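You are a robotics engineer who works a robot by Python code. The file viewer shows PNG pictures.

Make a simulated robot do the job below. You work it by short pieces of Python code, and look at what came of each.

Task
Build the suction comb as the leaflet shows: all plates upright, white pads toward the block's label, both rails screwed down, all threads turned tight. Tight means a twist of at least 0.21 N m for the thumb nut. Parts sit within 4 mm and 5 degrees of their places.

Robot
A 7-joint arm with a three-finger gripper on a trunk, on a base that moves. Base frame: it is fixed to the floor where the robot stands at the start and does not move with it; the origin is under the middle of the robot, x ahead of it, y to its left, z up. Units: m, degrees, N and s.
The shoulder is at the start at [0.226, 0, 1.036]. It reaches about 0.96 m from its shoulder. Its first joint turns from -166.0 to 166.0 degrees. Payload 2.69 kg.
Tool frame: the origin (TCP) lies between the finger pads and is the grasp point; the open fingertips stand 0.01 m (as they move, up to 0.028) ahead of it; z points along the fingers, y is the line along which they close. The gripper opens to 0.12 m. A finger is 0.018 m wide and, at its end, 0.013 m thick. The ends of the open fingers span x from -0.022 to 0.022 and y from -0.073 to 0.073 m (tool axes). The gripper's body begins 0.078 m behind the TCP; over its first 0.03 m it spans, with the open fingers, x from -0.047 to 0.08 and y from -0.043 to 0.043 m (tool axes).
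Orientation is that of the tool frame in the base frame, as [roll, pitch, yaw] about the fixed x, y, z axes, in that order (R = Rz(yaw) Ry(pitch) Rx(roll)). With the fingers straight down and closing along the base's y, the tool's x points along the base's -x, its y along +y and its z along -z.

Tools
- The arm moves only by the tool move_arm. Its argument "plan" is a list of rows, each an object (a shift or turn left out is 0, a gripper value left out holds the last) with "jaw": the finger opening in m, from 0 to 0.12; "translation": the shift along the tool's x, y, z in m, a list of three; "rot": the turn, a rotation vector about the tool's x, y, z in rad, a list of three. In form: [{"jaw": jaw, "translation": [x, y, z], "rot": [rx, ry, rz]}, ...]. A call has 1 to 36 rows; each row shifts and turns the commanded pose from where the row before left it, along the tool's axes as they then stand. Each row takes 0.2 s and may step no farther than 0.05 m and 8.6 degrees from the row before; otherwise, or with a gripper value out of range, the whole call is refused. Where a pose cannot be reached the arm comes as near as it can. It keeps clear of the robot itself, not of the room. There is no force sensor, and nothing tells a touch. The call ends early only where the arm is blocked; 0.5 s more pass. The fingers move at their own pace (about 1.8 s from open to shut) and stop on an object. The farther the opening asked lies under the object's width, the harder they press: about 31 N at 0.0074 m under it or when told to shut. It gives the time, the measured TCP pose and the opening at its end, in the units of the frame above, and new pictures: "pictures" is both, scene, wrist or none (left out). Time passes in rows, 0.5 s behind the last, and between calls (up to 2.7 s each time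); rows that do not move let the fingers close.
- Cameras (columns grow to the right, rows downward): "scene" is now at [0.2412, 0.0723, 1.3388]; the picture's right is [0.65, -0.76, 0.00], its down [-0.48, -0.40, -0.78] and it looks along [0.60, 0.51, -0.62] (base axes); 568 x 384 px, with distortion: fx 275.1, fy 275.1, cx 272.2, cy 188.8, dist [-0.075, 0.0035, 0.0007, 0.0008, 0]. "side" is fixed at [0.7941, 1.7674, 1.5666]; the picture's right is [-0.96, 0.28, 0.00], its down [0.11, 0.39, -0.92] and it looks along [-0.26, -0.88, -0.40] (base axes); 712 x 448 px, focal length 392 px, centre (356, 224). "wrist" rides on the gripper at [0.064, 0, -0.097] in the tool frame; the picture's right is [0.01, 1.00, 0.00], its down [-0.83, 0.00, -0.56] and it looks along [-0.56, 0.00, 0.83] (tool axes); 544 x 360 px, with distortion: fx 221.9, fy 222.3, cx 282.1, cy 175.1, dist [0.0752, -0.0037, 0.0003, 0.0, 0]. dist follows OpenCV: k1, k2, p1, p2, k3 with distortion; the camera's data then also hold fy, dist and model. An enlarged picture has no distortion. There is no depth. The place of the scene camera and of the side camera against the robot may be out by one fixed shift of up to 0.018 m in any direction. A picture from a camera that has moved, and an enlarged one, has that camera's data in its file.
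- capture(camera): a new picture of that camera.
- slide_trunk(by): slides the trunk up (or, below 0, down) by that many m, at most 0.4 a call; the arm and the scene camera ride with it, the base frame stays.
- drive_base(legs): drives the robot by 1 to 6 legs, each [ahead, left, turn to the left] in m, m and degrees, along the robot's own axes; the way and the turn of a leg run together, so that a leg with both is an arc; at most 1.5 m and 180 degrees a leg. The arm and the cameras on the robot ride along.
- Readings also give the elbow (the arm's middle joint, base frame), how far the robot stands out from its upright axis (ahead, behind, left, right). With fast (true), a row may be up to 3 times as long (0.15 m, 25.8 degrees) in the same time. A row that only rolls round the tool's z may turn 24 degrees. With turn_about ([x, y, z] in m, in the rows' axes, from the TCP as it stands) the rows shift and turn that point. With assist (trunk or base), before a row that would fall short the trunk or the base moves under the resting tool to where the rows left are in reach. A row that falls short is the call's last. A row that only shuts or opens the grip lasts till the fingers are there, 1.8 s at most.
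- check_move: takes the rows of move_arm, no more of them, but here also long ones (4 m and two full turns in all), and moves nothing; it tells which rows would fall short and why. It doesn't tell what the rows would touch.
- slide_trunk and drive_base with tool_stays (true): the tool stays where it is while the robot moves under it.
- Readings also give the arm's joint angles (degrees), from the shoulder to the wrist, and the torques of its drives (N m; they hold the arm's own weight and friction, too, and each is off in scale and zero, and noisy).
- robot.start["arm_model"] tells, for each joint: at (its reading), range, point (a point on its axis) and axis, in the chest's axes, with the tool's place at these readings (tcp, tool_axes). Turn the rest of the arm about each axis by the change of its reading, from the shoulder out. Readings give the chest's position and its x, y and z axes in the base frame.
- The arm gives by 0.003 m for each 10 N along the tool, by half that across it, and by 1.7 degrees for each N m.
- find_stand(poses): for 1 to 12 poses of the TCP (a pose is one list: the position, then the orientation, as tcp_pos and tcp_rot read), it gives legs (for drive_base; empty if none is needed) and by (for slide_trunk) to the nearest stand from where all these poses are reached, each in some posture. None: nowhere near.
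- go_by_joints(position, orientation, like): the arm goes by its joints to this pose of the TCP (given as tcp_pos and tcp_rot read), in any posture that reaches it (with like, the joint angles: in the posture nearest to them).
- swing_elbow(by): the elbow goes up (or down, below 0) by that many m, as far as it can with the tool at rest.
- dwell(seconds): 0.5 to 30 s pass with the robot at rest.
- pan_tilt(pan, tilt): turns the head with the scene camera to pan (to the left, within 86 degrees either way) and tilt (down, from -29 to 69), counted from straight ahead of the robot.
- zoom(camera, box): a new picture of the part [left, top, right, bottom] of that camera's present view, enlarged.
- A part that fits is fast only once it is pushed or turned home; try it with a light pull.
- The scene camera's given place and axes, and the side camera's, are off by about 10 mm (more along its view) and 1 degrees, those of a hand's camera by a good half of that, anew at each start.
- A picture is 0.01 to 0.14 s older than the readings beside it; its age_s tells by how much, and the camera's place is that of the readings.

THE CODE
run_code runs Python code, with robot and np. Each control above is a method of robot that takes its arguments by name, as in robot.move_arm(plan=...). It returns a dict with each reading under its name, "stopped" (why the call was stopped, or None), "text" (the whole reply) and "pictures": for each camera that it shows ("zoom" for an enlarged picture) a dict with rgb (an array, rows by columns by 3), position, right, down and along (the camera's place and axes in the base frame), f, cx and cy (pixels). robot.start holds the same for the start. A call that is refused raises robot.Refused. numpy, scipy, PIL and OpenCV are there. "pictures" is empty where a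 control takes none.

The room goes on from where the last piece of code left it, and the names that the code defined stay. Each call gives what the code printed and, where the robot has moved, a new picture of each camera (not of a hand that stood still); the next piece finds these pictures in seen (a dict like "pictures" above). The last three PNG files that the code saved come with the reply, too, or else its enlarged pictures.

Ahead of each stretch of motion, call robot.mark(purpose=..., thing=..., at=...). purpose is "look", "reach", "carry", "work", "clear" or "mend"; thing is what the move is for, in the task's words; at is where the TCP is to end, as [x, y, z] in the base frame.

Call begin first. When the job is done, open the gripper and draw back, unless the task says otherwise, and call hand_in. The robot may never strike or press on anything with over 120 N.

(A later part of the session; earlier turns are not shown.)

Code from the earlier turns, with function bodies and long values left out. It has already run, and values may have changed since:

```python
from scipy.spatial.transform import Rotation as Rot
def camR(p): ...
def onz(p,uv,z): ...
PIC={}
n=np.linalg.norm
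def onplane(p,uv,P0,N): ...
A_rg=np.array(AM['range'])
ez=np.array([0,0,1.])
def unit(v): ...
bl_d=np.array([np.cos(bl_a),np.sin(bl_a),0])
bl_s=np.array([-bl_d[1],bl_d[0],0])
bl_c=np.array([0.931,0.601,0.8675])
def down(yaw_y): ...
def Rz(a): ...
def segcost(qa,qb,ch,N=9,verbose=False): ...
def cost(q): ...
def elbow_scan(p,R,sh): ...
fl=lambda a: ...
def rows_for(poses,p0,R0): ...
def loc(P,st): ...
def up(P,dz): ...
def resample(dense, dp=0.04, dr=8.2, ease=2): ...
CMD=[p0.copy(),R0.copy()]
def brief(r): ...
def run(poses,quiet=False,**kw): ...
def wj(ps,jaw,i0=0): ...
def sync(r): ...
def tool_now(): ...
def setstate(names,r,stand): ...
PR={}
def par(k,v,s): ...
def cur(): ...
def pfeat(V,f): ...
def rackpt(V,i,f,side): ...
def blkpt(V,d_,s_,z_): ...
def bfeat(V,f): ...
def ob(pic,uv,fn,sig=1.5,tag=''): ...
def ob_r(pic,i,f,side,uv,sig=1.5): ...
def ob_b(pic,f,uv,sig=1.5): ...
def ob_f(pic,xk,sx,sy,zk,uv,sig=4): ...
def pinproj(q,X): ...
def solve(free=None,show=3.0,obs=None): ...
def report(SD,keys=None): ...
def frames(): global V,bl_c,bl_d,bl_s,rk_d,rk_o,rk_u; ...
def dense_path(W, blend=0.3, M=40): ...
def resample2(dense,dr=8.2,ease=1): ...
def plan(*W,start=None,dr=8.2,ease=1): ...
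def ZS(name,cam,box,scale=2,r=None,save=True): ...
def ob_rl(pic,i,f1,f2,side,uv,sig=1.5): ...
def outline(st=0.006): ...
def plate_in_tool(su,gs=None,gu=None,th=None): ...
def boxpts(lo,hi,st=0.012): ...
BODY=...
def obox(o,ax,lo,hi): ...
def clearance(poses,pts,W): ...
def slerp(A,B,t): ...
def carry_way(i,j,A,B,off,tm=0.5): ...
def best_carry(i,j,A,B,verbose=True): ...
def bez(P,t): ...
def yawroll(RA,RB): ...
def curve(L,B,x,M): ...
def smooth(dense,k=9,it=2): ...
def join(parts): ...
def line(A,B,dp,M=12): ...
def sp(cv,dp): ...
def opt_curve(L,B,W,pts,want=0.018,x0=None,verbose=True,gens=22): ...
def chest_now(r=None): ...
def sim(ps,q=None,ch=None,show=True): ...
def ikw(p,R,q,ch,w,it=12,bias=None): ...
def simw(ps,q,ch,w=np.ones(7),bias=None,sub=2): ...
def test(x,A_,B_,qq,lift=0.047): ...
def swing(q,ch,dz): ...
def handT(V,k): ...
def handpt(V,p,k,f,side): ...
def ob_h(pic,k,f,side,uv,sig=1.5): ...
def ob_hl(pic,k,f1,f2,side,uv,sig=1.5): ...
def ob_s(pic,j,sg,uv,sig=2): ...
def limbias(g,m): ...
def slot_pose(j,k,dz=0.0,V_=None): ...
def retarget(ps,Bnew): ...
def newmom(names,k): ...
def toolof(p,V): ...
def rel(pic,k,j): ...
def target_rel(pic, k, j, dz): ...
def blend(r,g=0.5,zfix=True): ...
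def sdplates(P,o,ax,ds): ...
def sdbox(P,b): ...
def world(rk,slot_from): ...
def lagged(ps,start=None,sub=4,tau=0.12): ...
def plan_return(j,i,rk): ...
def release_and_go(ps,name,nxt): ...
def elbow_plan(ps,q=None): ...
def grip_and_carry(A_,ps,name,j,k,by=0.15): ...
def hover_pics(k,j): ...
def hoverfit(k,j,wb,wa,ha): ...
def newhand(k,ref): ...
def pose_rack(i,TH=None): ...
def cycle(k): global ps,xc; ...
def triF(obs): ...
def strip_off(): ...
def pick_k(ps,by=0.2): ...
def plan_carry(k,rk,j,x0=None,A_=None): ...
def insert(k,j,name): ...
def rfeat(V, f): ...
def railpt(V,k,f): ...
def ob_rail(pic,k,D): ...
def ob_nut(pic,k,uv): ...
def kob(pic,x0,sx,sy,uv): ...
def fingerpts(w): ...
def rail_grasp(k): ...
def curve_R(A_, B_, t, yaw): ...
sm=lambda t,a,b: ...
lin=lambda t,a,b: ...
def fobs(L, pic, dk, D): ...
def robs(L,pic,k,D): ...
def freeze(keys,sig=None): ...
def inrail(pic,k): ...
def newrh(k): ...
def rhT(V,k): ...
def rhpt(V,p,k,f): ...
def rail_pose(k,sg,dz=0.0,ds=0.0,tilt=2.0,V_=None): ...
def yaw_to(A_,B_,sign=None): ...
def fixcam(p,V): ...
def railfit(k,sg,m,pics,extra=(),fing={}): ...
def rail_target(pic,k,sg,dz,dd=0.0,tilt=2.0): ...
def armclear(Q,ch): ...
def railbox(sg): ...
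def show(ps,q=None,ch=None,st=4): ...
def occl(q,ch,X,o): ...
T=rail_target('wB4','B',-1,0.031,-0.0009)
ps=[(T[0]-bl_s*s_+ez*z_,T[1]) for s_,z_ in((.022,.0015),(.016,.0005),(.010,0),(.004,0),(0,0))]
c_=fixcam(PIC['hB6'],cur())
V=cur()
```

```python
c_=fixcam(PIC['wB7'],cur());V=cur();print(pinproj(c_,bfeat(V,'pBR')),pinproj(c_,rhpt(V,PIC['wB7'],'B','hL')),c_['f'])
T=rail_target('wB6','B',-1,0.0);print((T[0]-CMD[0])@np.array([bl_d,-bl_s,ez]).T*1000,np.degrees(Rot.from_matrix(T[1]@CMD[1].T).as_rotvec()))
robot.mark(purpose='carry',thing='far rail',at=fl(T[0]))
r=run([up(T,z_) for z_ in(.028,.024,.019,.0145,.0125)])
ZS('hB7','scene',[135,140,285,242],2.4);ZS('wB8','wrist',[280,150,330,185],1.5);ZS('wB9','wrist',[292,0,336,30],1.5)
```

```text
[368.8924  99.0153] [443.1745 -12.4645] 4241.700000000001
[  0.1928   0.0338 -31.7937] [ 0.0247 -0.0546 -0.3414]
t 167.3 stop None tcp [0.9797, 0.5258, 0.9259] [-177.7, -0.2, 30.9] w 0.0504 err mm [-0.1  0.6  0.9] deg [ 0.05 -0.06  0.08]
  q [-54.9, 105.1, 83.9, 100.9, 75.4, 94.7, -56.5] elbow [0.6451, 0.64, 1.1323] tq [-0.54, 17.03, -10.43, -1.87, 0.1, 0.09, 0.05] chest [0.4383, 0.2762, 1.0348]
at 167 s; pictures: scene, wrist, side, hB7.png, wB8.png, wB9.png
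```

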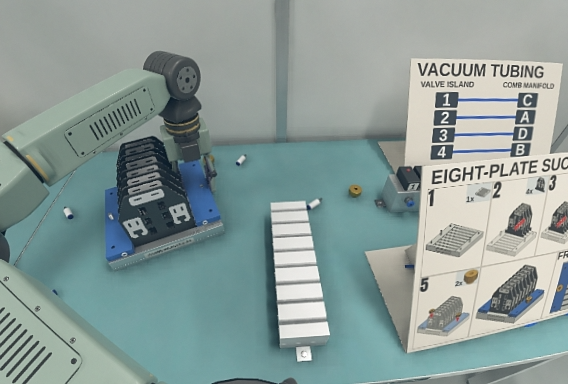

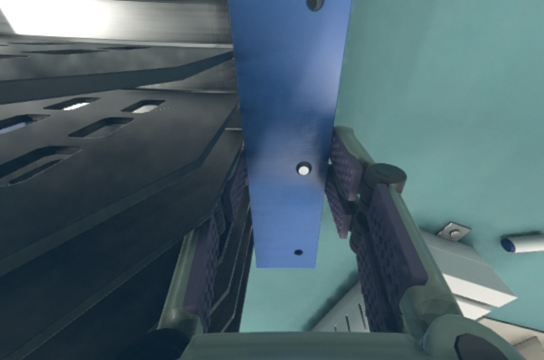

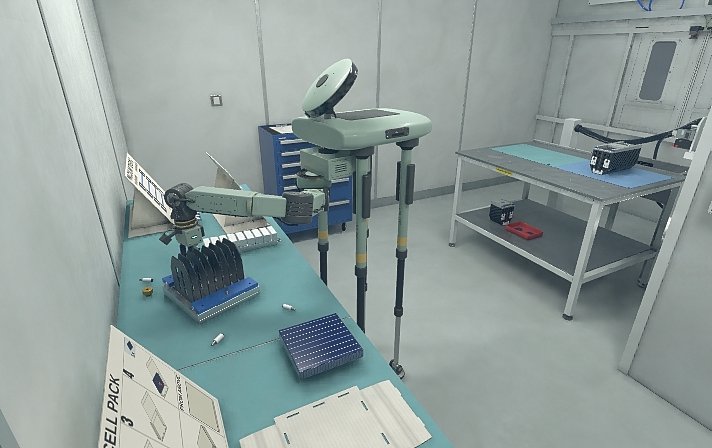

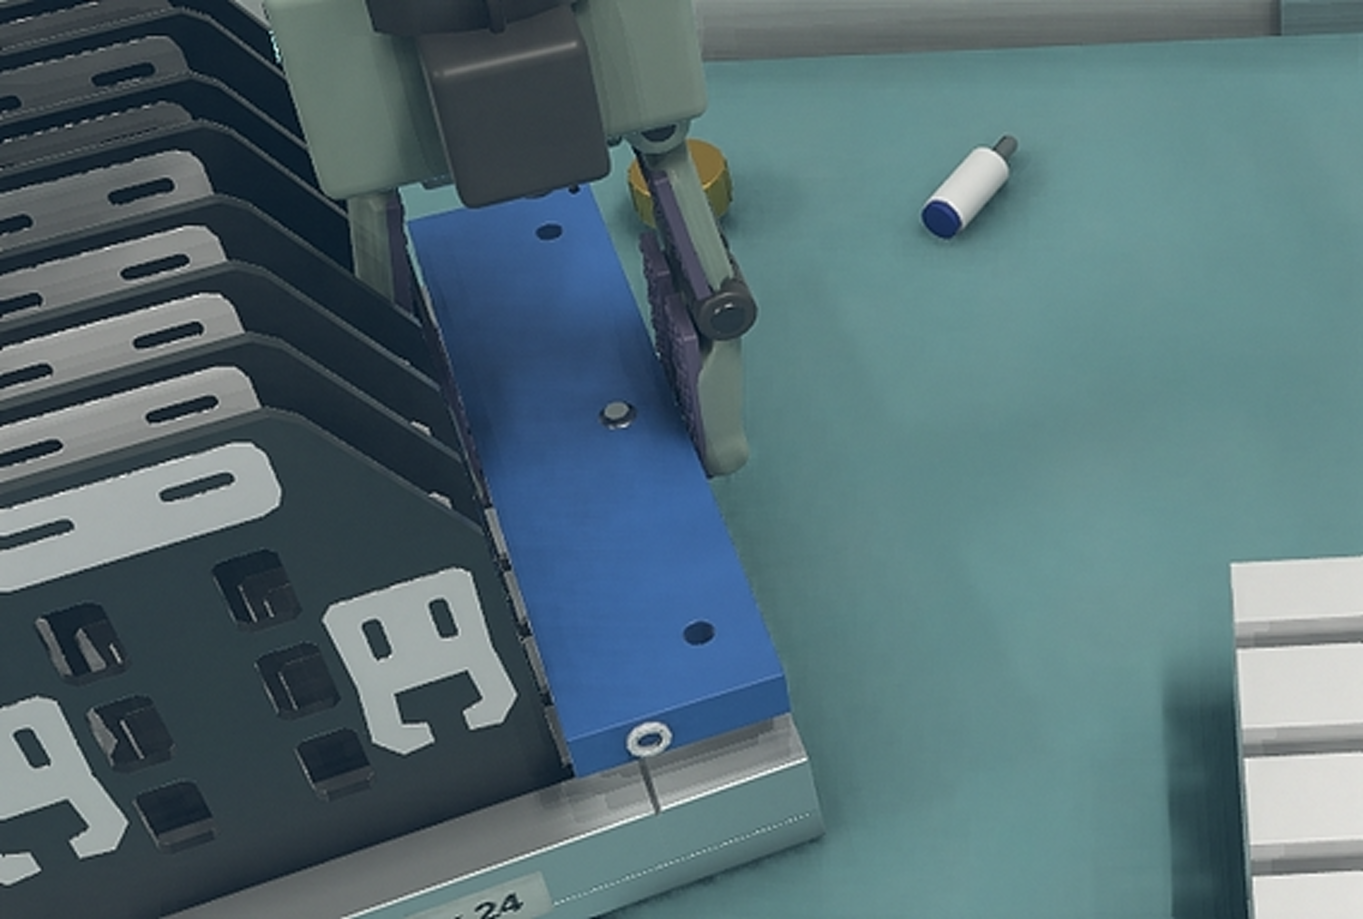

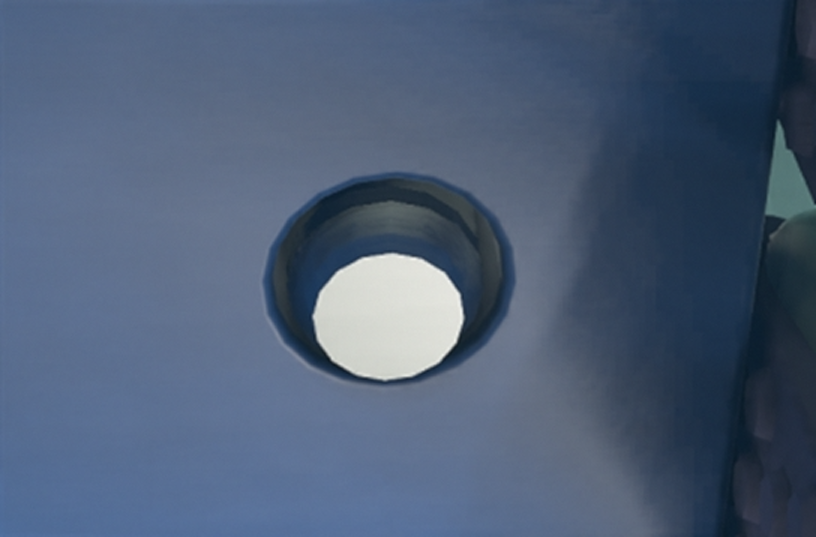

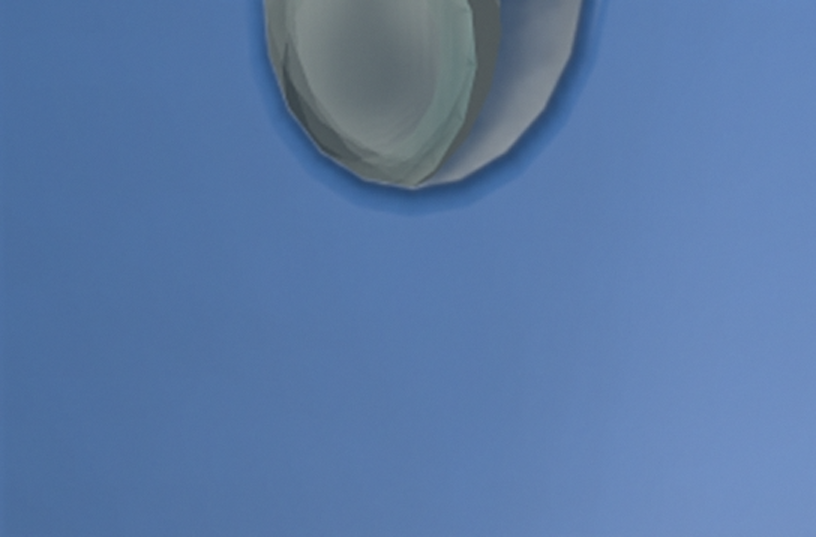

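```python
r=run([up(T,z_) for z_ in(.0095,.006,.0025,0.0,-.0005)])
ZS('hB8','scene',[135,140,285,242],2.4);ZS('sB8','side',[145,245,225,305],2)
```

```text
t 168.4 stop None tcp [0.9807, 0.5264, 0.9139] [-177.9, -0.2, 30.9] w 0.0504 err mm [0.9 1.2 1.9] deg [-0.12 -0.16  0.08]
  q [-55.0, 104.2, 84.9, 101.5, 76.3, 93.7, -56.7] elbow [0.6465, 0.6432, 1.1277] tq [-0.09, 15.48, -8.67, -1.87, 0.12, 0.03, 0.2] chest [0.4379, 0.2761, 1.0349]
at 168 s; pictures: scene, wrist, side, hB8.png, sB8.png
```

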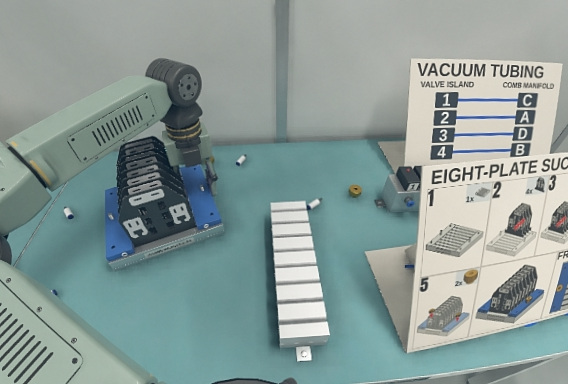

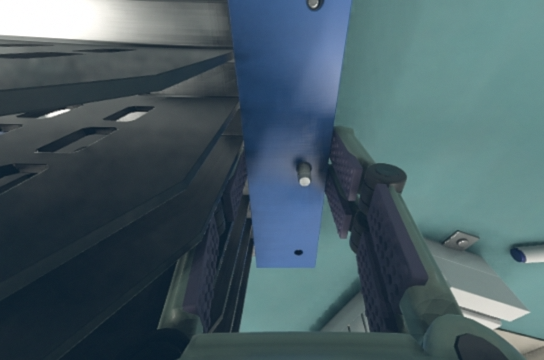

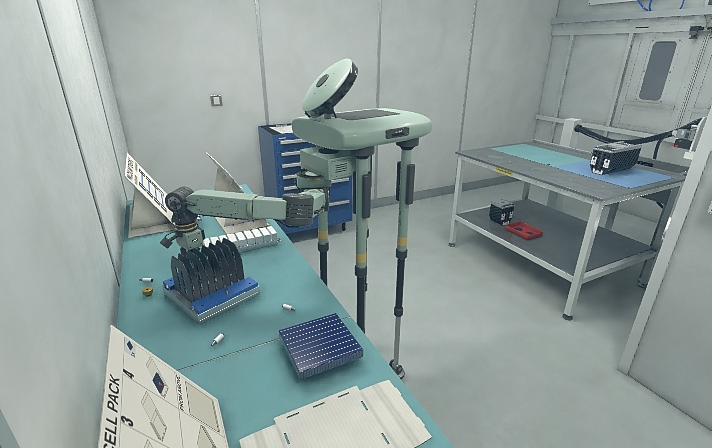

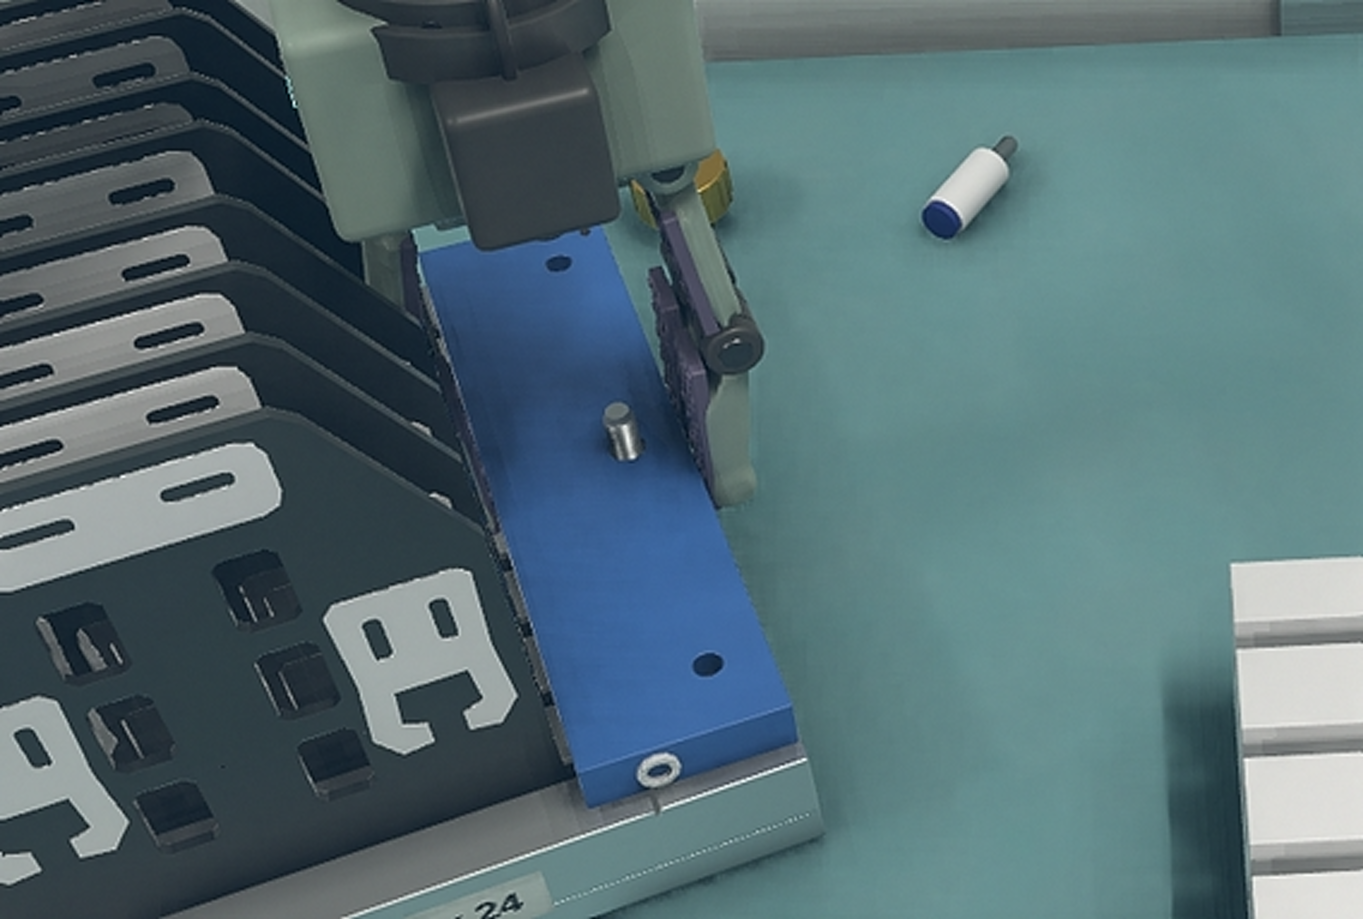

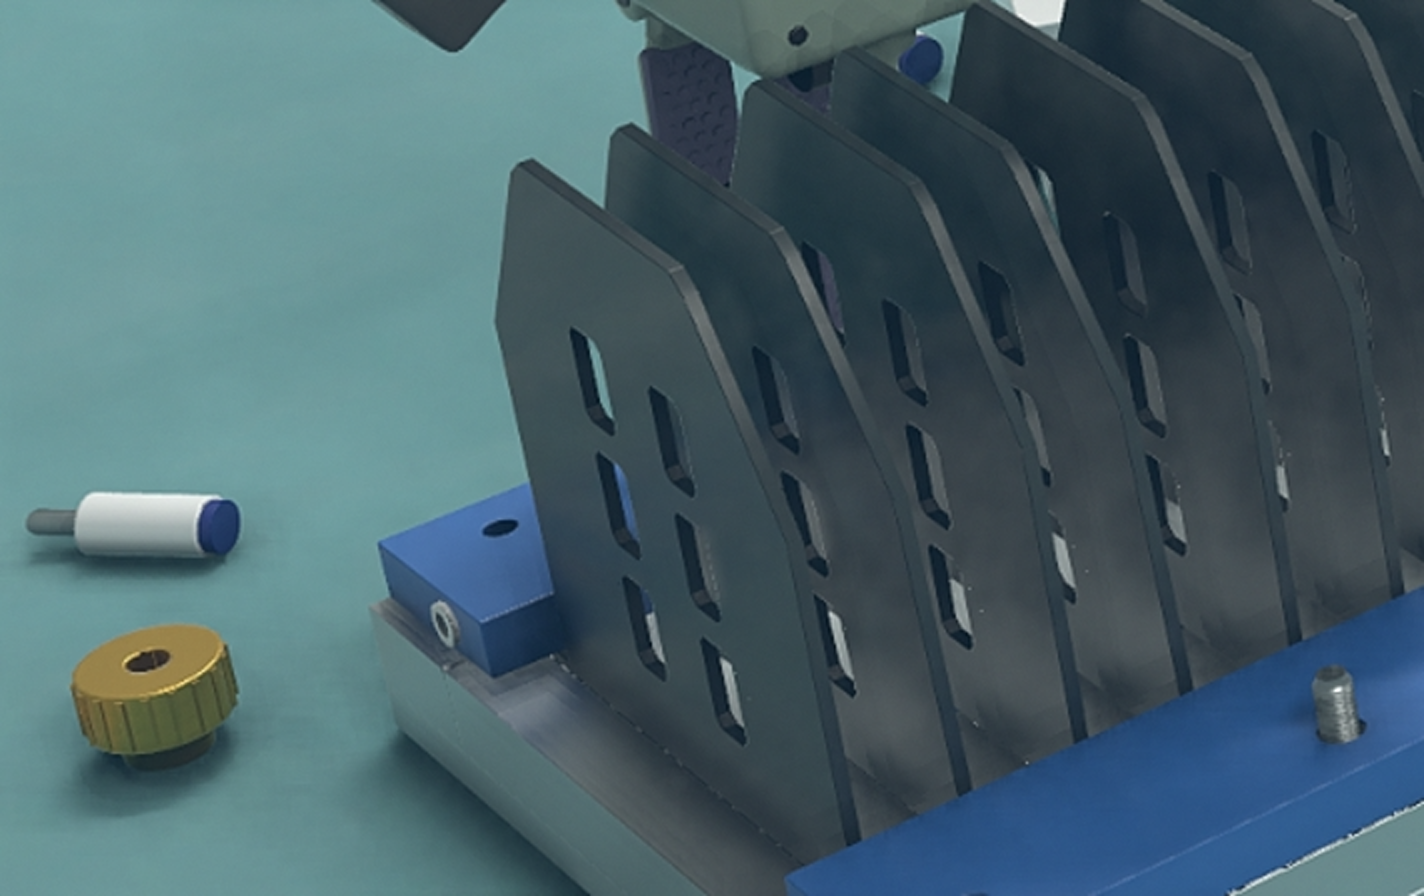

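```python
V=cur();print(A_rg)
PIC['wN2']['mom']='B1';PIC['hN2']['mom']='B1'
cw=fixcam(PIC['wN2'],V);chd=fixcam(PIC['hN2'],V)
X=triF([('wN2',(471,486)),('hN2',(421,236)),('sB1',(1022,324)),('wB1',(190,684)),('hB1',(778,626))]);print('nut2',X)
X=X[0] if isinstance(X,tuple) else X
for c_,pts_ in((cw,[(253,430),(686,515),(410,342),(535,611),(300,520),(600,404),(248,409),(696,540),(272,372),(403,470),(538,500)]),(chd,[(300,232),(541,262),(400,157),(440,325),(384,234),(457,241)])):
    C=onz(c_,(471,486) if c_ is cw else (421,236),X[2]);print(C,[round(n(onz(c_,u_,X[2])-C)*1000,1) for u_ in pts_])
C=onz(cw,(471,486),X[2])
for z_ in np.arange(.008,.024,.001):print(round(z_,3),[round(n((onz(cw,u_,X[2]-z_)-C)[:2])*1000,1) for u_ in[(510,197),(655,238),(590,178),(700,225),(734,280)]])
# plate edges on the right side from the wrist picture at the hover
c_=fixcam(PIC['wB4'],V)
for j,pts_ in((5,[(408,176),(205,328),(0,402)]),(4,[(427,290),(258,480),(0,606)])):
    print(j,[np.round([(Y-bl_c)@-bl_s*1000,(Y-bl_c)[2]*1000],1) for Y in[onplane(c_,u_,bl_c+bl_d*(0.024*(j-3.5)+.0015),bl_d) for u_ in pts_]])
```

```text
[[-164.  164.]
 [ -66.  124.]
 [-147.  147.]
 [   2.  147.]
 [-164.  164.]
 [-115.  115.]
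 [-172.  172.]]
nut2 (array([1.0499, 0.1636, 0.8726]), [0.0003, 0.0005, 0.0017, 0.0012, 0.0004])
[1.0497 0.1631 0.8726] [np.float64(14.5), np.float64(14.8), np.float64(14.9), np.float64(14.2), np.float64(14.1), np.float64(14.7), np.float64(15.1), np.float64(15.5), np.float64(15.3), np.float64(4.6), np.float64(4.5)]
[1.0494 0.1632 0.8726] [np.float64(14.6), np.float64(14.3), np.float64(13.8), np.float64(15.1), np.float64(4.4), np.float64(4.3)]
0.008 [np.float64(21.3), np.float64(22.0), np.float64(25.3), np.float64(25.4), np.float64(22.6)]
0.009 [np.float64(20.2), np.float64(20.8), np.float64(24.1), np.float64(24.2), np.float64(21.4)]
0.01 [np.float64(19.0), np.float64(19.5), np.float64(22.8), np.float64(22.9), np.float64(20.3)]
0.011 [np.float64(17.9), np.float64(18.3), np.float64(21.6), np.float64(21.7), np.float64(19.1)]
0.012 [np.float64(16.8), np.float64(17.0), np.float64(20.4), np.float64(20.5), np.float64(18.0)]
0.013 [np.float64(15.7), np.float64(15.7), np.float64(19.2), np.float64(19.3), np.float64(16.9)]
0.014 [np.float64(14.7), np.float64(14.5), np.float64(18.0), np.float64(18.1), np.float64(15.8)]
0.015 [np.float64(13.7), np.float64(13.2), np.float64(16.8), np.float64(16.9), np.float64(14.7)]
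0.016 [np.float64(12.8), np.float64(12.0), np.float64(15.7), np.float64(15.7), np.float64(13.7)]
0.017 [np.float64(11.9), np.float64(10.7), np.float64(14.5), np.float64(14.5), np.float64(12.7)]
0.018 [np.float64(11.1), np.float64(9.5), np.float64(13.3), np.float64(13.3), np.float64(11.8)]
0.019 [np.float64(10.4), np.float64(8.2), np.float64(12.2), np.float64(12.1), np.float64(11.0)]
0.02 [np.float64(9.8), np.float64(7.0), np.float64(11.0), np.float64(11.0), np.float64(10.2)]
0.021 [np.float64(9.4), np.float64(5.8), np.float64(9.9), np.float64(9.8), np.float64(9.6)]
0.022 [np.float64(9.1), np.float64(4.6), np.float64(8.9), np.float64(8.7), np.float64(9.1)]
0.023 [np.float64(9.0), np.float64(3.4), np.float64(7.9), np.float64(7.6), np.float64(8.7)]
5 [array([61.7,  3.7]), array([61.2, 83.2]), array([ 50.7, 101.8])]
4 [array([61.4,  3.8]), array([58.6, 79.5]), array([ 41.3, 105.1])]
at 168 s; pictures: none, as the robot has not moved
```

```python
NH=0.022;GD=0.010;ZT_=0.0279
nut2=np.array([1.0497,0.1633,0.8726])
def Wfull():
    W=world([],0);W['railL']=railbox(1);W['railR']=railbox(-1);return W
W=Wfull()
W['isl']=obox([1.0,0.0,0.85],np.eye(3),[0,-.1,0],[.09,.09,.08])
def stud(sg): return bl_c+bl_s*sg*0.0999
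def nutpose(sg,psi,top,out=0.0):
    h=np.degrees(np.arctan2(*(bl_s*sg)[[1,0]]))+psi
    return stud(sg)+bl_s*sg*out+ez*(top-GD+ZT_),down(h)
Wp={'bplates':W['bplates']}
for top in(.049,.042,.0355):
    for w_,lift,o_ in((.029,0,0),(.036,0,0),(.036,0,.001),(.036,.006,.001),(.036,.012,.001)):
        P_=[up(nutpose(-1,ps_,top,o_),lift) for ps_ in np.arange(-108,109,4)]
        print(top,w_,lift,o_,clearance(P_,fingerpts(w_),Wp)['bplates'],clearance(P_,BODY,Wp)['bplates'])
A=(CMD[0]+ez*0.001,CMD[1].copy());G=(nut2+ez*(-GD+ZT_),down(5));H=up(G,0.007)
yw=yaw_to(A,H);fR=curve_R(A,H,0,yw);out=-bl_s
P1=A[0]+ez*0.014;P2=P1+out*0.028+ez*0.031
seg1=[(bez([P1,P1+ez*.014,P2-unit(out+ez*.5)*.012,P2],t),A[1],0.018) for t in np.linspace(0,1,30)]
ctrl=[P2,P2+unit(out+ez*.5)*0.08,H[0]+ez*0.12+np.array([0,.02,0]),H[0]]
seg2=[(bez(ctrl,t),fR(lin(t,.1,.7),lin(t,.12,.75)),0.02+0.026*np.sin(np.pi*min(1,t*1.03))) for t in np.linspace(0,1,90)]
ps=resample2(line(A,(P1,A[1]),0.012)+seg1+seg2,8.0,1);print(len(ps),yw)
lg=lagged(ps);W['nut2']=obox(nut2-ez*NH,np.eye(3),[-.0145,-.0145,0],[.0145,.0145,NH])
print(clearance(lg[8:32],np.vstack([fingerpts(.056),BODY]),{k:v for k,v in W.items() if k not in('railR','bplates')}));print(clearance(lg[32:],np.vstack([fingerpts(.046),BODY]),W))
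qe=show(ps,st=3)
```

```text
0.049 0.029 0 0 (0.0025, 27) (0.0214, 38)
0.049 0.036 0 0 (-0.001, 19) (0.0214, 38)
0.049 0.036 0 0.001 (0.0003, 27) (0.022, 16)
0.049 0.036 0.006 0.001 (0.0021, 27) (0.0267, 16)
0.049 0.036 0.012 0.001 (0.0049, 20) (0.0317, 16)
0.042 0.029 0 0 (0.0025, 27) (0.0165, 16)
0.042 0.036 0 0 (-0.001, 19) (0.0165, 16)
0.042 0.036 0 0.001 (0.0003, 27) (0.0173, 16)
0.042 0.036 0.006 0.001 (0.0003, 27) (0.0213, 16)
0.042 0.036 0.012 0.001 (0.0014, 27) (0.0259, 16)
0.0355 0.029 0 0 (0.0025, 27) (0.013, 40)
0.0355 0.036 0 0 (-0.001, 19) (0.013, 40)
0.0355 0.036 0 0.001 (0.0003, 27) (0.013, 40)
0.0355 0.036 0.006 0.001 (0.0003, 27) (0.0171, 38)
0.0355 0.036 0.012 0.001 (0.0003, 27) (0.021, 38)
18 64.17812449339354
{'stud-1': (0.0151, 0), 'block': (0.0193, 0), 'table': (0.0494, 0), 'pin-11': (0.0579, 0)}
{'nut2': (0.0075, 47), 'table': (0.0189, 47), 'isl': (0.0525, 47), 'rack': (0.0579, 20)}
arm (0.078, 'bplates', 17)
[0.98  0.525 0.919] [-55. 104.  84. 101.  76.  95. -57.] [0.65 0.64 1.13] 0.0
[0.992 0.505 0.956] [-51. 107.  81.  98.  73.  98. -58.] [0.66 0.63 1.14] 0.0
[1.016 0.437 0.978] [-43. 110.  81.  96.  70.  98. -75.] [0.71 0.6  1.16] 0.0
[1.033 0.342 0.987] [ -32.  111.   82.   95.   68.   97. -107.] [0.76 0.56 1.17] 0.0
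[1.044 0.245 0.974] [ -20.  111.   84.   93.   69.   95. -140.] [0.8  0.51 1.17] 0.0
[1.049 0.174 0.926] [ -11.  107.   87.   92.   73.   92. -155.] [0.84 0.47 1.14] 0.0
[1.05  0.163 0.898] [ -10.  104.   89.   93.   76.   90. -157.] [0.85 0.46 1.12] 0.0
at 168 s; pictures: none, as the robot has not moved
```

```python
robot.mark(purpose='clear',thing='far rail',at=fl(P2))
r=run([(CMD[0]+ez*0.0,CMD[1],0.056)]+ps[:4],quiet=True)
robot.mark(purpose='reach',thing='thumb nut',at=fl(H[0]))
r=run([(P[0],P[1],0.056 if i<3 else 0.044) for i,P in enumerate(ps[4:])])
ZS('wN3','wrist',[190,90,380,230],2);ZS('hN3','scene',[325,160,385,205],1.6);ZS('sN3','side',[160,212,210,250],1.4)
```

```text
t 173.4 stop None tcp [1.0489, 0.1624, 0.8978] [-179.9, 0.1, 95.1] w 0.044 err mm [-0.8 -0.9  0.3] deg [-0.11  0.09  0.1 ]
  q [-9.4, 107.7, 92.7, 92.4, 72.4, 86.6, -155.6] elbow [0.844, 0.4573, 1.1418] tq [-0.62, 17.23, -8.69, -2.04, 0.11, 0.0, 0.06] chest [0.438, 0.2761, 1.0344]
at 173 s; pictures: scene, wrist, side, wN3.png, hN3.png, sN3.png
```

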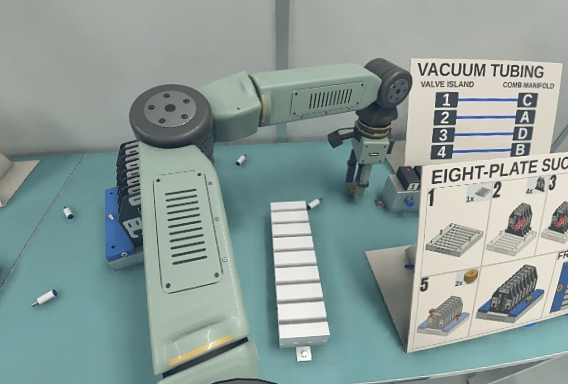

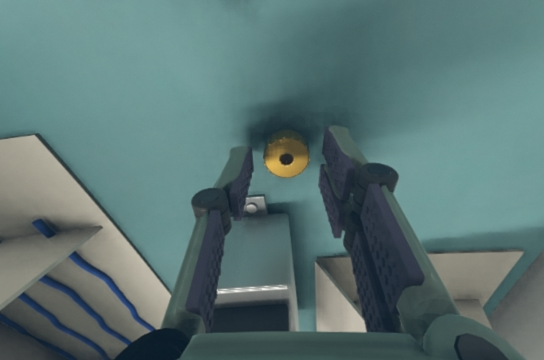

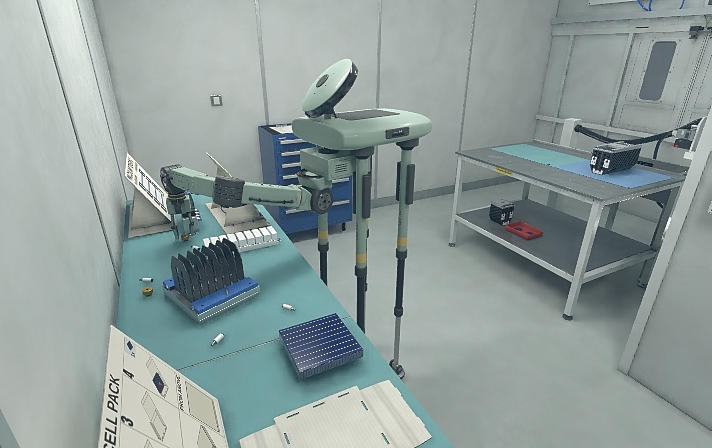

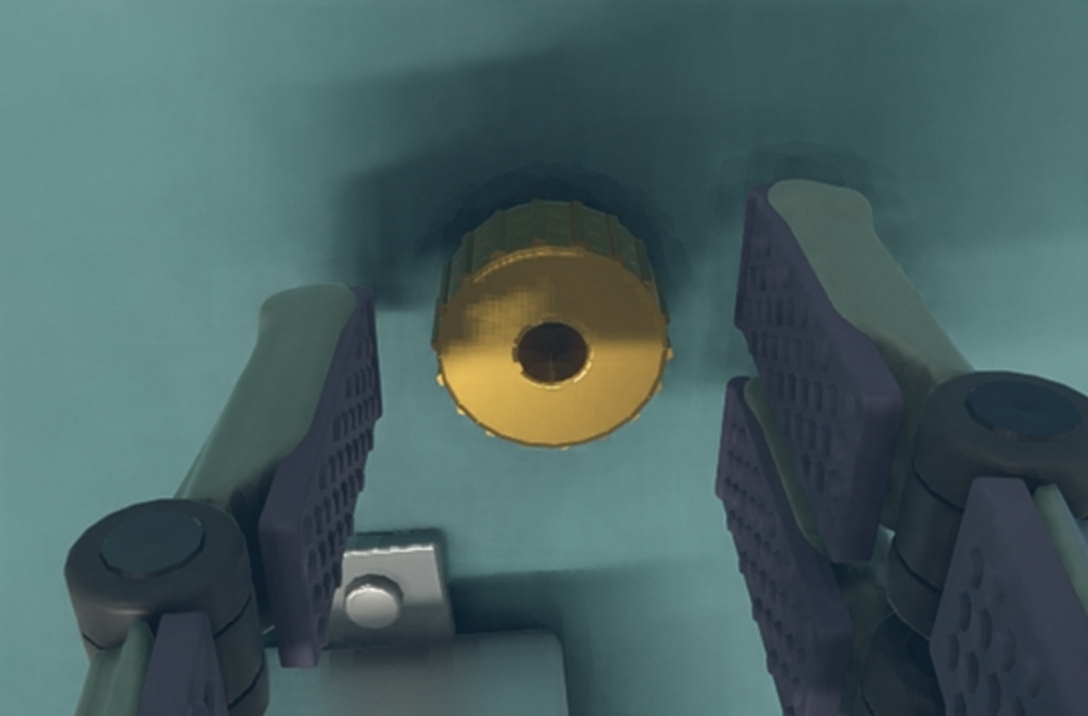

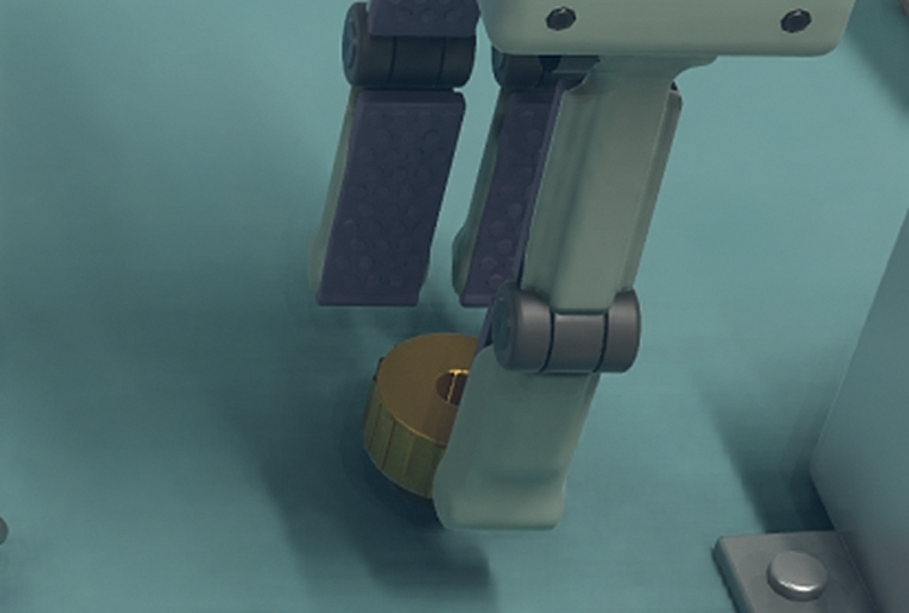

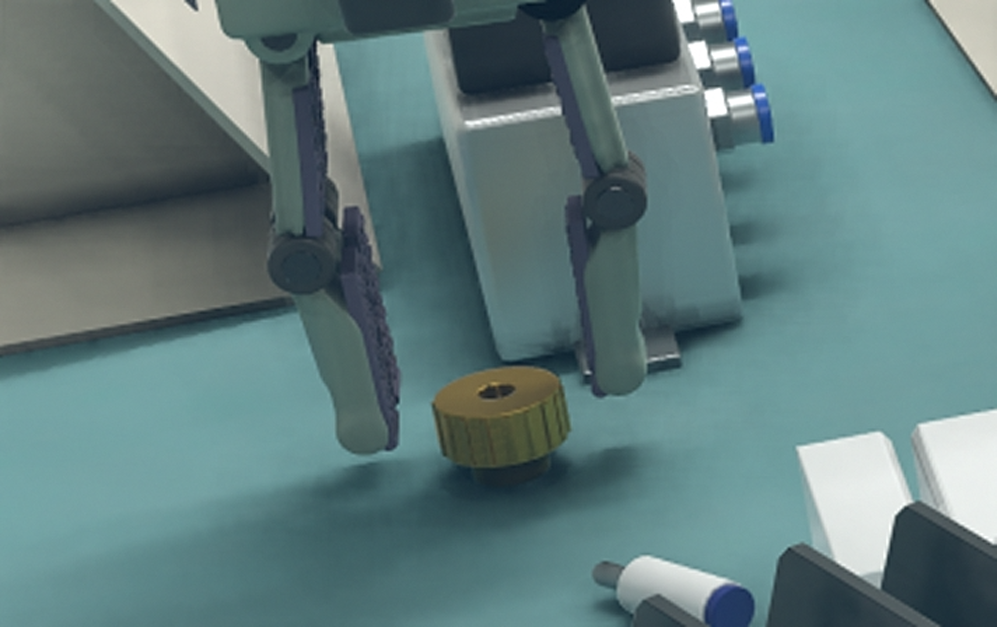

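```python
par('dz44',[0.0],0.001)
newmom(['wN3','hN3','sN3'],'N3');par('msN3',[0]*3,0.0007);PR['mtN3'][2][:3]=0.001
PR['nut2'][0][:]=nut2;freeze(['nut2'],0.0015)
LN=[]
fobs(LN,'wN3','dz44',[('t','fx0',1,-1,(373,289)),('t','fx0',-1,-1,(382,415)),('t','fx2',1,1,(752,184)),('t','fx1',1,1,(736,324)),('t','fx1',-1,1,(729,378)),('t','fx2',-1,1,(716,494)),('k',0,1,-1,(152,539)),('k',0.013,1,1,(1025,410))])
fobs(LN,'hN3','dz44',[('t','fx2',1,1,(317,305)),('t','fx1',1,1,(418,305)),('t','fx1',-1,1,(462,305)),('k',0,1,-1,(504,323)),('k',0.013,1,1,(350,41))])
fobs(LN,'sN3','dz44',[('k',0,1,-1,(616,204)),('k',0.013,1,1,(300,268))])
for pic,uv,s_ in(('wN3',(553,353),2),('hN3',(462,388),3),('sN3',(497,391),1.5)):LN.append((pic,np.array(uv,float),lambda V,p:V['nut2'],s_,'nut'))
SD=solve(['nut2','mtN3','mhN3','msN3','dz44'],obs=LN,show=1.2);report(SD)
V=cur();t,R=toolof(PIC['wN3'],V);print('nut in tool',(R.T@(V['nut2']-t)*1000).round(2))
c_=fixcam(PIC['wN3'],V)
for z_ in(.024,.025,.026):
    Y=[R.T@(onplane(c_,u_,t+R[:,2]*z_,R[:,2])-t)*1000 for u_ in[(553,353),(437,350),(668,345),(553,247),(553,445)]];print(np.round(Y,1)[:,:2].tolist())
print([np.round(R.T@(onplane(c_,u_,t+R[:,2]*(V['ztip']+V['dz44']),R[:,2])-t)*1000,1) for u_ in[(373,289),(382,415),(752,184),(736,324),(729,378),(716,494)]])
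```

```text
rms 2.94
  out wN3 tfx01 [373. 289.] [-18.3   5.2]
  out wN3 tfx0-1 [382. 415.] [-16.7  -5.8]
  out wN3 tfx21 [752. 184.] [-7.2  9.4]
  out wN3 tfx11 [736. 324.] [-6.1  1.3]
  out wN3 tfx1-1 [729. 378.] [-5.1  1.2]
  out wN3 tfx2-1 [716. 494.] [-4.3 -6. ]
  out wN3 k01 [152. 539.] [-4.   2.7]
  out wN3 k0.0131 [1025.  410.] [-29.7   2.7]
  out hN3 tfx21 [317. 305.] [ 3.3 -2.5]
  out hN3 k01 [504. 323.] [-2.5  2.9]
  out hN3 k0.0131 [350.  41.] [0.2 4.5]
  out sN3 k0.0131 [300. 268.] [ 4.9 -0.5]
nut2 [1051.1  163.2  872.1] +- [0.7 0.6 0.8]
dz44 [2.7] +- [0.2]
mtN3 [1.  0.3 2.6 0.4 1.4 0.1] +- [0.7 0.6 0.8 1.9 2.1 1.9]
mhN3 [ 0.   1.1 -0.3] +- [0.9 0.9 0.9]
msN3 [-0.2  0.1 -0.3] +- [0.4 0.7 0.5]
nut in tool [ 0.52  0.86 28.71]
[[3.3, 1.0], [3.7, -13.2], [4.4, 15.0], [17.3, 0.8], [-10.4, 1.2]]
[[2.7, 1.0], [3.2, -13.3], [3.8, 15.2], [16.9, 0.8], [-11.0, 1.2]]
[[2.1, 1.1], [2.6, -13.3], [3.2, 15.3], [16.4, 0.9], [-11.7, 1.2]]
[array([  9.1, -21.2,  29.7]), array([ -9.4, -21.4,  29.7]), array([22.7, 24.2, 29.7]), array([ 4.2, 24.2, 29.7]), array([-3.8, 24.1, 29.7]), array([-22.6,  24.2,  29.7])]
at 173 s; pictures: none, as the robot has not moved
```

```python
def fobs2(L,pic,key,D):
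    # key: [dz, thumb tip dy, fingers tip dy, thumb knuckle dy, fingers knuckle dy]
    for kind,xk,sx,sy,uv in D:
        def fn(V,p,kind=kind,xk=xk,sx=sx,sy=sy):
            t,R=toolof(p,V);e=V[key]
            if kind=='k': v=[xk+sx*V['kL'],sy*(p['w']/2+V['ky'])+e[3+(sy>0)],V['kz']+e[0]]
            else: v=[sx*V[xk],sy*(p['w']/2+V['pado'])+e[1+(sy>0)],V['ztip']+e[0]]
            return t+R@np.array(v)
        L.append((pic,np.array(uv,float),fn,2.5,kind+str(xk)+str(sx)))
par('fN3',[0]*5,np.array([.001,.002,.002,.002,.002]));newmom(['wN3','hN3','sN3'],'N3');par('msN3',[0]*3,0.0007);PR['mtN3'][2][:3]=0.001
PR['nut2'][0][:]=nut2;freeze(['nut2'],0.0015)
LN=[]
fobs2(LN,'wN3','fN3',[('t','fx0',1,-1,(373,289)),('t','fx0',-1,-1,(382,415)),('t','fx2',1,1,(752,184)),('t','fx1',1,1,(736,324)),('t','fx1',-1,1,(729,378)),('t','fx2',-1,1,(716,494)),('k',0,1,-1,(152,539)),('k',0.013,1,1,(1025,410))])
fobs2(LN,'hN3','fN3',[('t','fx2',1,1,(317,305)),('t','fx1',1,1,(418,305)),('t','fx1',-1,1,(462,305)),('k',0,1,-1,(504,323)),('k',0.013,1,1,(350,41))])
fobs2(LN,'sN3','fN3',[('k',0,1,-1,(616,204)),('k',0.013,1,1,(300,268))])
for pic,uv,s_ in(('wN3',(553,353),2),('hN3',(462,388),3),('sN3',(497,391),1.5)):LN.append((pic,np.array(uv,float),lambda V,p:V['nut2'],s_,'nut'))
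SD=solve(['nut2','mtN3','mhN3','msN3','fN3'],obs=LN,show=1.2);report(SD)
V=cur();t,R=toolof(PIC['wN3'],V);print('nut in tool',(R.T@(V['nut2']-t)*1000).round(2))
print(V['wrist_t'],V['wrist_r'])
for k_ in('wB1','wB2','wA1','wN3'):
    p=PIC[k_];t,R=p['tool'];print(k_,(R.T@(np.array(p['position'])-t)*1000).round(2),(R.T@camR(p)).round(4).T.tolist(),p['f'],p['cx'],p['cy'])
```

```text
rms 1.08
  out wN3 tfx01 [373. 289.] [-0.4  4.9]
  out wN3 tfx0-1 [382. 415.] [ 0.  -6.1]
  out wN3 tfx21 [752. 184.] [-1.3  9.1]
  out wN3 tfx2-1 [716. 494.] [ 0.8 -6.4]
  out hN3 tfx21 [317. 305.] [ 3.6 -1.8]
  out hN3 k01 [504. 323.] [-1.9  4.9]
nut2 [1051.1  163.2  872. ] +- [0.7 0.6 0.8]
mtN3 [0.7 0.1 2.1 0.5 0.9 0.4] +- [0.7 0.6 0.8 1.9 2.  1.9]
mhN3 [ 0.1  1.  -0.3] +- [0.9 0.9 0.9]
msN3 [-0.   0.  -0.1] +- [0.4 0.7 0.5]
fN3 [2.7 2.2 0.7 0.5 2.3] +- [0.2 0.2 0.2 0.2 0.2]
nut in tool [ 0.73  1.12 28.39]
[-0.0039 -0.0064 -0.0069] [-0.0027  0.003   0.0054]
wB1 [ 64.81  -1.29 -97.58] [[0.0048, 1.0, -0.0007], [-0.8309, 0.0036, -0.5565], [-0.5565, 0.0032, 0.8308]] 757.0 656.0 480.75
wB2 [ 64.4   -0.14 -96.89] [[0.0055, 1.0, -0.0022], [-0.8313, 0.0033, -0.5558], [-0.5557, 0.005, 0.8313]] 757.0 656.0 480.75
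wA1 [ 64.52  -2.41 -97.37] [[0.0069, 0.9999, -0.0019], [-0.8333, 0.0048, -0.5529], [-0.5529, 0.0055, 0.8333]] 757.0 656.0 480.75
wN3 [ 63.9    0.83 -96.11] [[0.0051, 0.9999, -0.0032], [-0.8327, 0.0025, -0.5538], [-0.5537, 0.0054, 0.8328]] 1147.6 529.7 435.1
at 173 s; pictures: none, as the robot has not moved
```

```python
ws=[k for k,p in PIC.items() if p.get('cam')=='wrist' and 'tool' in p]
Pw=np.array([PIC[k]['tool'][1].T@(np.array(PIC[k]['position'])-PIC[k]['tool'][0]) for k in ws]);Rw=Rot.from_matrix([PIC[k]['tool'][1].T@camR(PIC[k]) for k in ws])
print(len(ws),np.median(Pw,0)*1000,Pw.std(0)*1000,np.degrees((Rw*Rw.mean().inv()).as_rotvec()).std(0))
WP,WR=np.median(Pw,0),Rw.mean().as_matrix()
def rigid(k):
    p=PIC[k];t,R=p['tool'];p['position']=t+R@WP;p['right'],p['down'],p['along']=(R@WR).T
for k in('wN3','wA1','wB1','wB2','wB4','wB6','wB7','wB8','wB9','wN2'):rigid(k)
_ZS0=globals().get('_ZS0',ZS)
def ZS(name,cam,box,scale=2,r=None,save=True):
    p=_ZS0(name,cam,box,scale,r,save)
    if cam=='wrist':rigid(name)
    return p
V=cur();c_=fixcam(PIC['wN3'],V);t,R=toolof(PIC['wN3'],V);print('cam in tool',R.T@(c_['position']-t)*1000)
for k,zt_,D in(('wN3',.0275,[(373,289),(382,415),(752,184),(736,324),(729,378),(716,494)]),('wB1',.0255,[(487,391),(497,470),(871,323),(857,414),(849,450),(838,524)])):
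    c_=fixcam(PIC[k],V);t,R=toolof(PIC[k],V)
    print(k,[np.round(R.T@(onplane(c_,u_,t+R[:,2]*zt_,R[:,2])-t)*1000,1)[:2].tolist() for u_ in D])
for k,zk,D in(('wN3',None,[(152,539,.0102),(1025,410,.0232)]),('wB1',None,[(309,566,.0102),(1090,472,.0232)]),('wB2',None,[(381,555,.0102),(1008,463,.0232)])):
    c_=fixcam(PIC[k],V);t,R=toolof(PIC[k],V)
    print(k,[np.round(R.T@(onplane(c_,u_[:2],t+R[:,0]*u_[2],R[:,0])-t)*1000,1).tolist() for u_ in D])
par('fN3',[0]*5,np.array([.001,.001,.001,.001,.001]));PR['mtN3'][0][:]=0
SD=solve(['nut2','mtN3','mhN3','msN3','fN3'],obs=LN,show=1.5);report(SD)
V=cur();t,R=toolof(PIC['wN3'],V);print('nut in tool',(R.T@(V['nut2']-t)*1000).round(2))
```

```text
43 [ 63.7869  -0.3002 -97.1401] [0.9052 0.9441 0.9369] [0.1023 0.0855 0.0734]
cam in tool [ 72.9177  -4.2005 -99.3553]
wN3 [[9.2, -22.7], [-9.2, -22.8], [22.7, 22.4], [4.3, 22.4], [-3.6, 22.3], [-22.2, 22.3]]
wB1 [[8.9, -34.5], [-8.5, -34.7], [22.1, 34.1], [4.0, 34.3], [-3.9, 34.0], [-21.9, 34.3]]
wN3 [[10.2, -36.3, -22.1], [23.2, 36.1, -21.9]]
wB1 [[10.2, -47.8, -25.4], [23.2, 48.3, -23.7]]
wB2 [[10.2, -39.3, -23.2], [23.2, 39.3, -21.7]]
rms 1.01
  out wN3 tfx0-1 [382. 415.] [ 0.1 -7.4]
  out wN3 tfx21 [752. 184.] [-0.9  7.5]
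  out wN3 tfx2-1 [716. 494.] [ 1.  -6.9]
  out hN3 tfx21 [317. 305.] [ 3.5 -1.6]
  out hN3 k01 [504. 323.] [-2.3  3.5]
nut2 [1050.4  163.2  872.5] +- [0.7 0.6 0.8]
mtN3 [1.6 0.3 1.1 0.6 0.6 0.5] +- [0.7 0.6 0.7 2.  1.9 2. ]
mhN3 [-0.   1.  -0.3] +- [0.9 0.9 0.9]
msN3 [-0.3  0.1 -0.4] +- [0.4 0.7 0.5]
fN3 [ 1.1  0.6 -1.  -0.8  0.6] +- [0.2 0.2 0.2 0.2 0.2]
nut in tool [ 0.55 -0.46 26.84]
at 173 s; pictures: none, as the robot has not moved
```

```python
R_=CMD[1];T=(CMD[0]+R_@np.array([0.0005,-0.00045,0.0088]),R_)
robot.mark(purpose='reach',thing='thumb nut',at=fl(T[0]))
r=run([(CMD[0]+R_@np.array([0.0005,-0.00045,0.005]),R_,0.040),(T[0],T[1],0.035),(T[0],T[1],0.0)])
ZS('wN4','wrist',[190,90,380,230],2);ZS('hN4','scene',[325,160,385,205],1.6);ZS('sN4','side',[160,212,210,250],1.4)
```

```text
t 174.7 stop None tcp [1.0502, 0.1642, 0.8877] [-179.9, 0.1, 95.1] w 0.0291 err mm [ 1.   0.4 -1. ] deg [-0.11  0.09  0.1 ]
  q [-9.5, 107.1, 93.3, 92.9, 73.0, 85.9, -155.7] elbow [0.842, 0.4599, 1.1393] tq [0.0, 17.4, -8.84, -2.1, -0.06, 0.13, 0.12] chest [0.438, 0.2761, 1.0344]
at 175 s; pictures: scene, wrist, side, wN4.png, hN4.png, sN4.png
```

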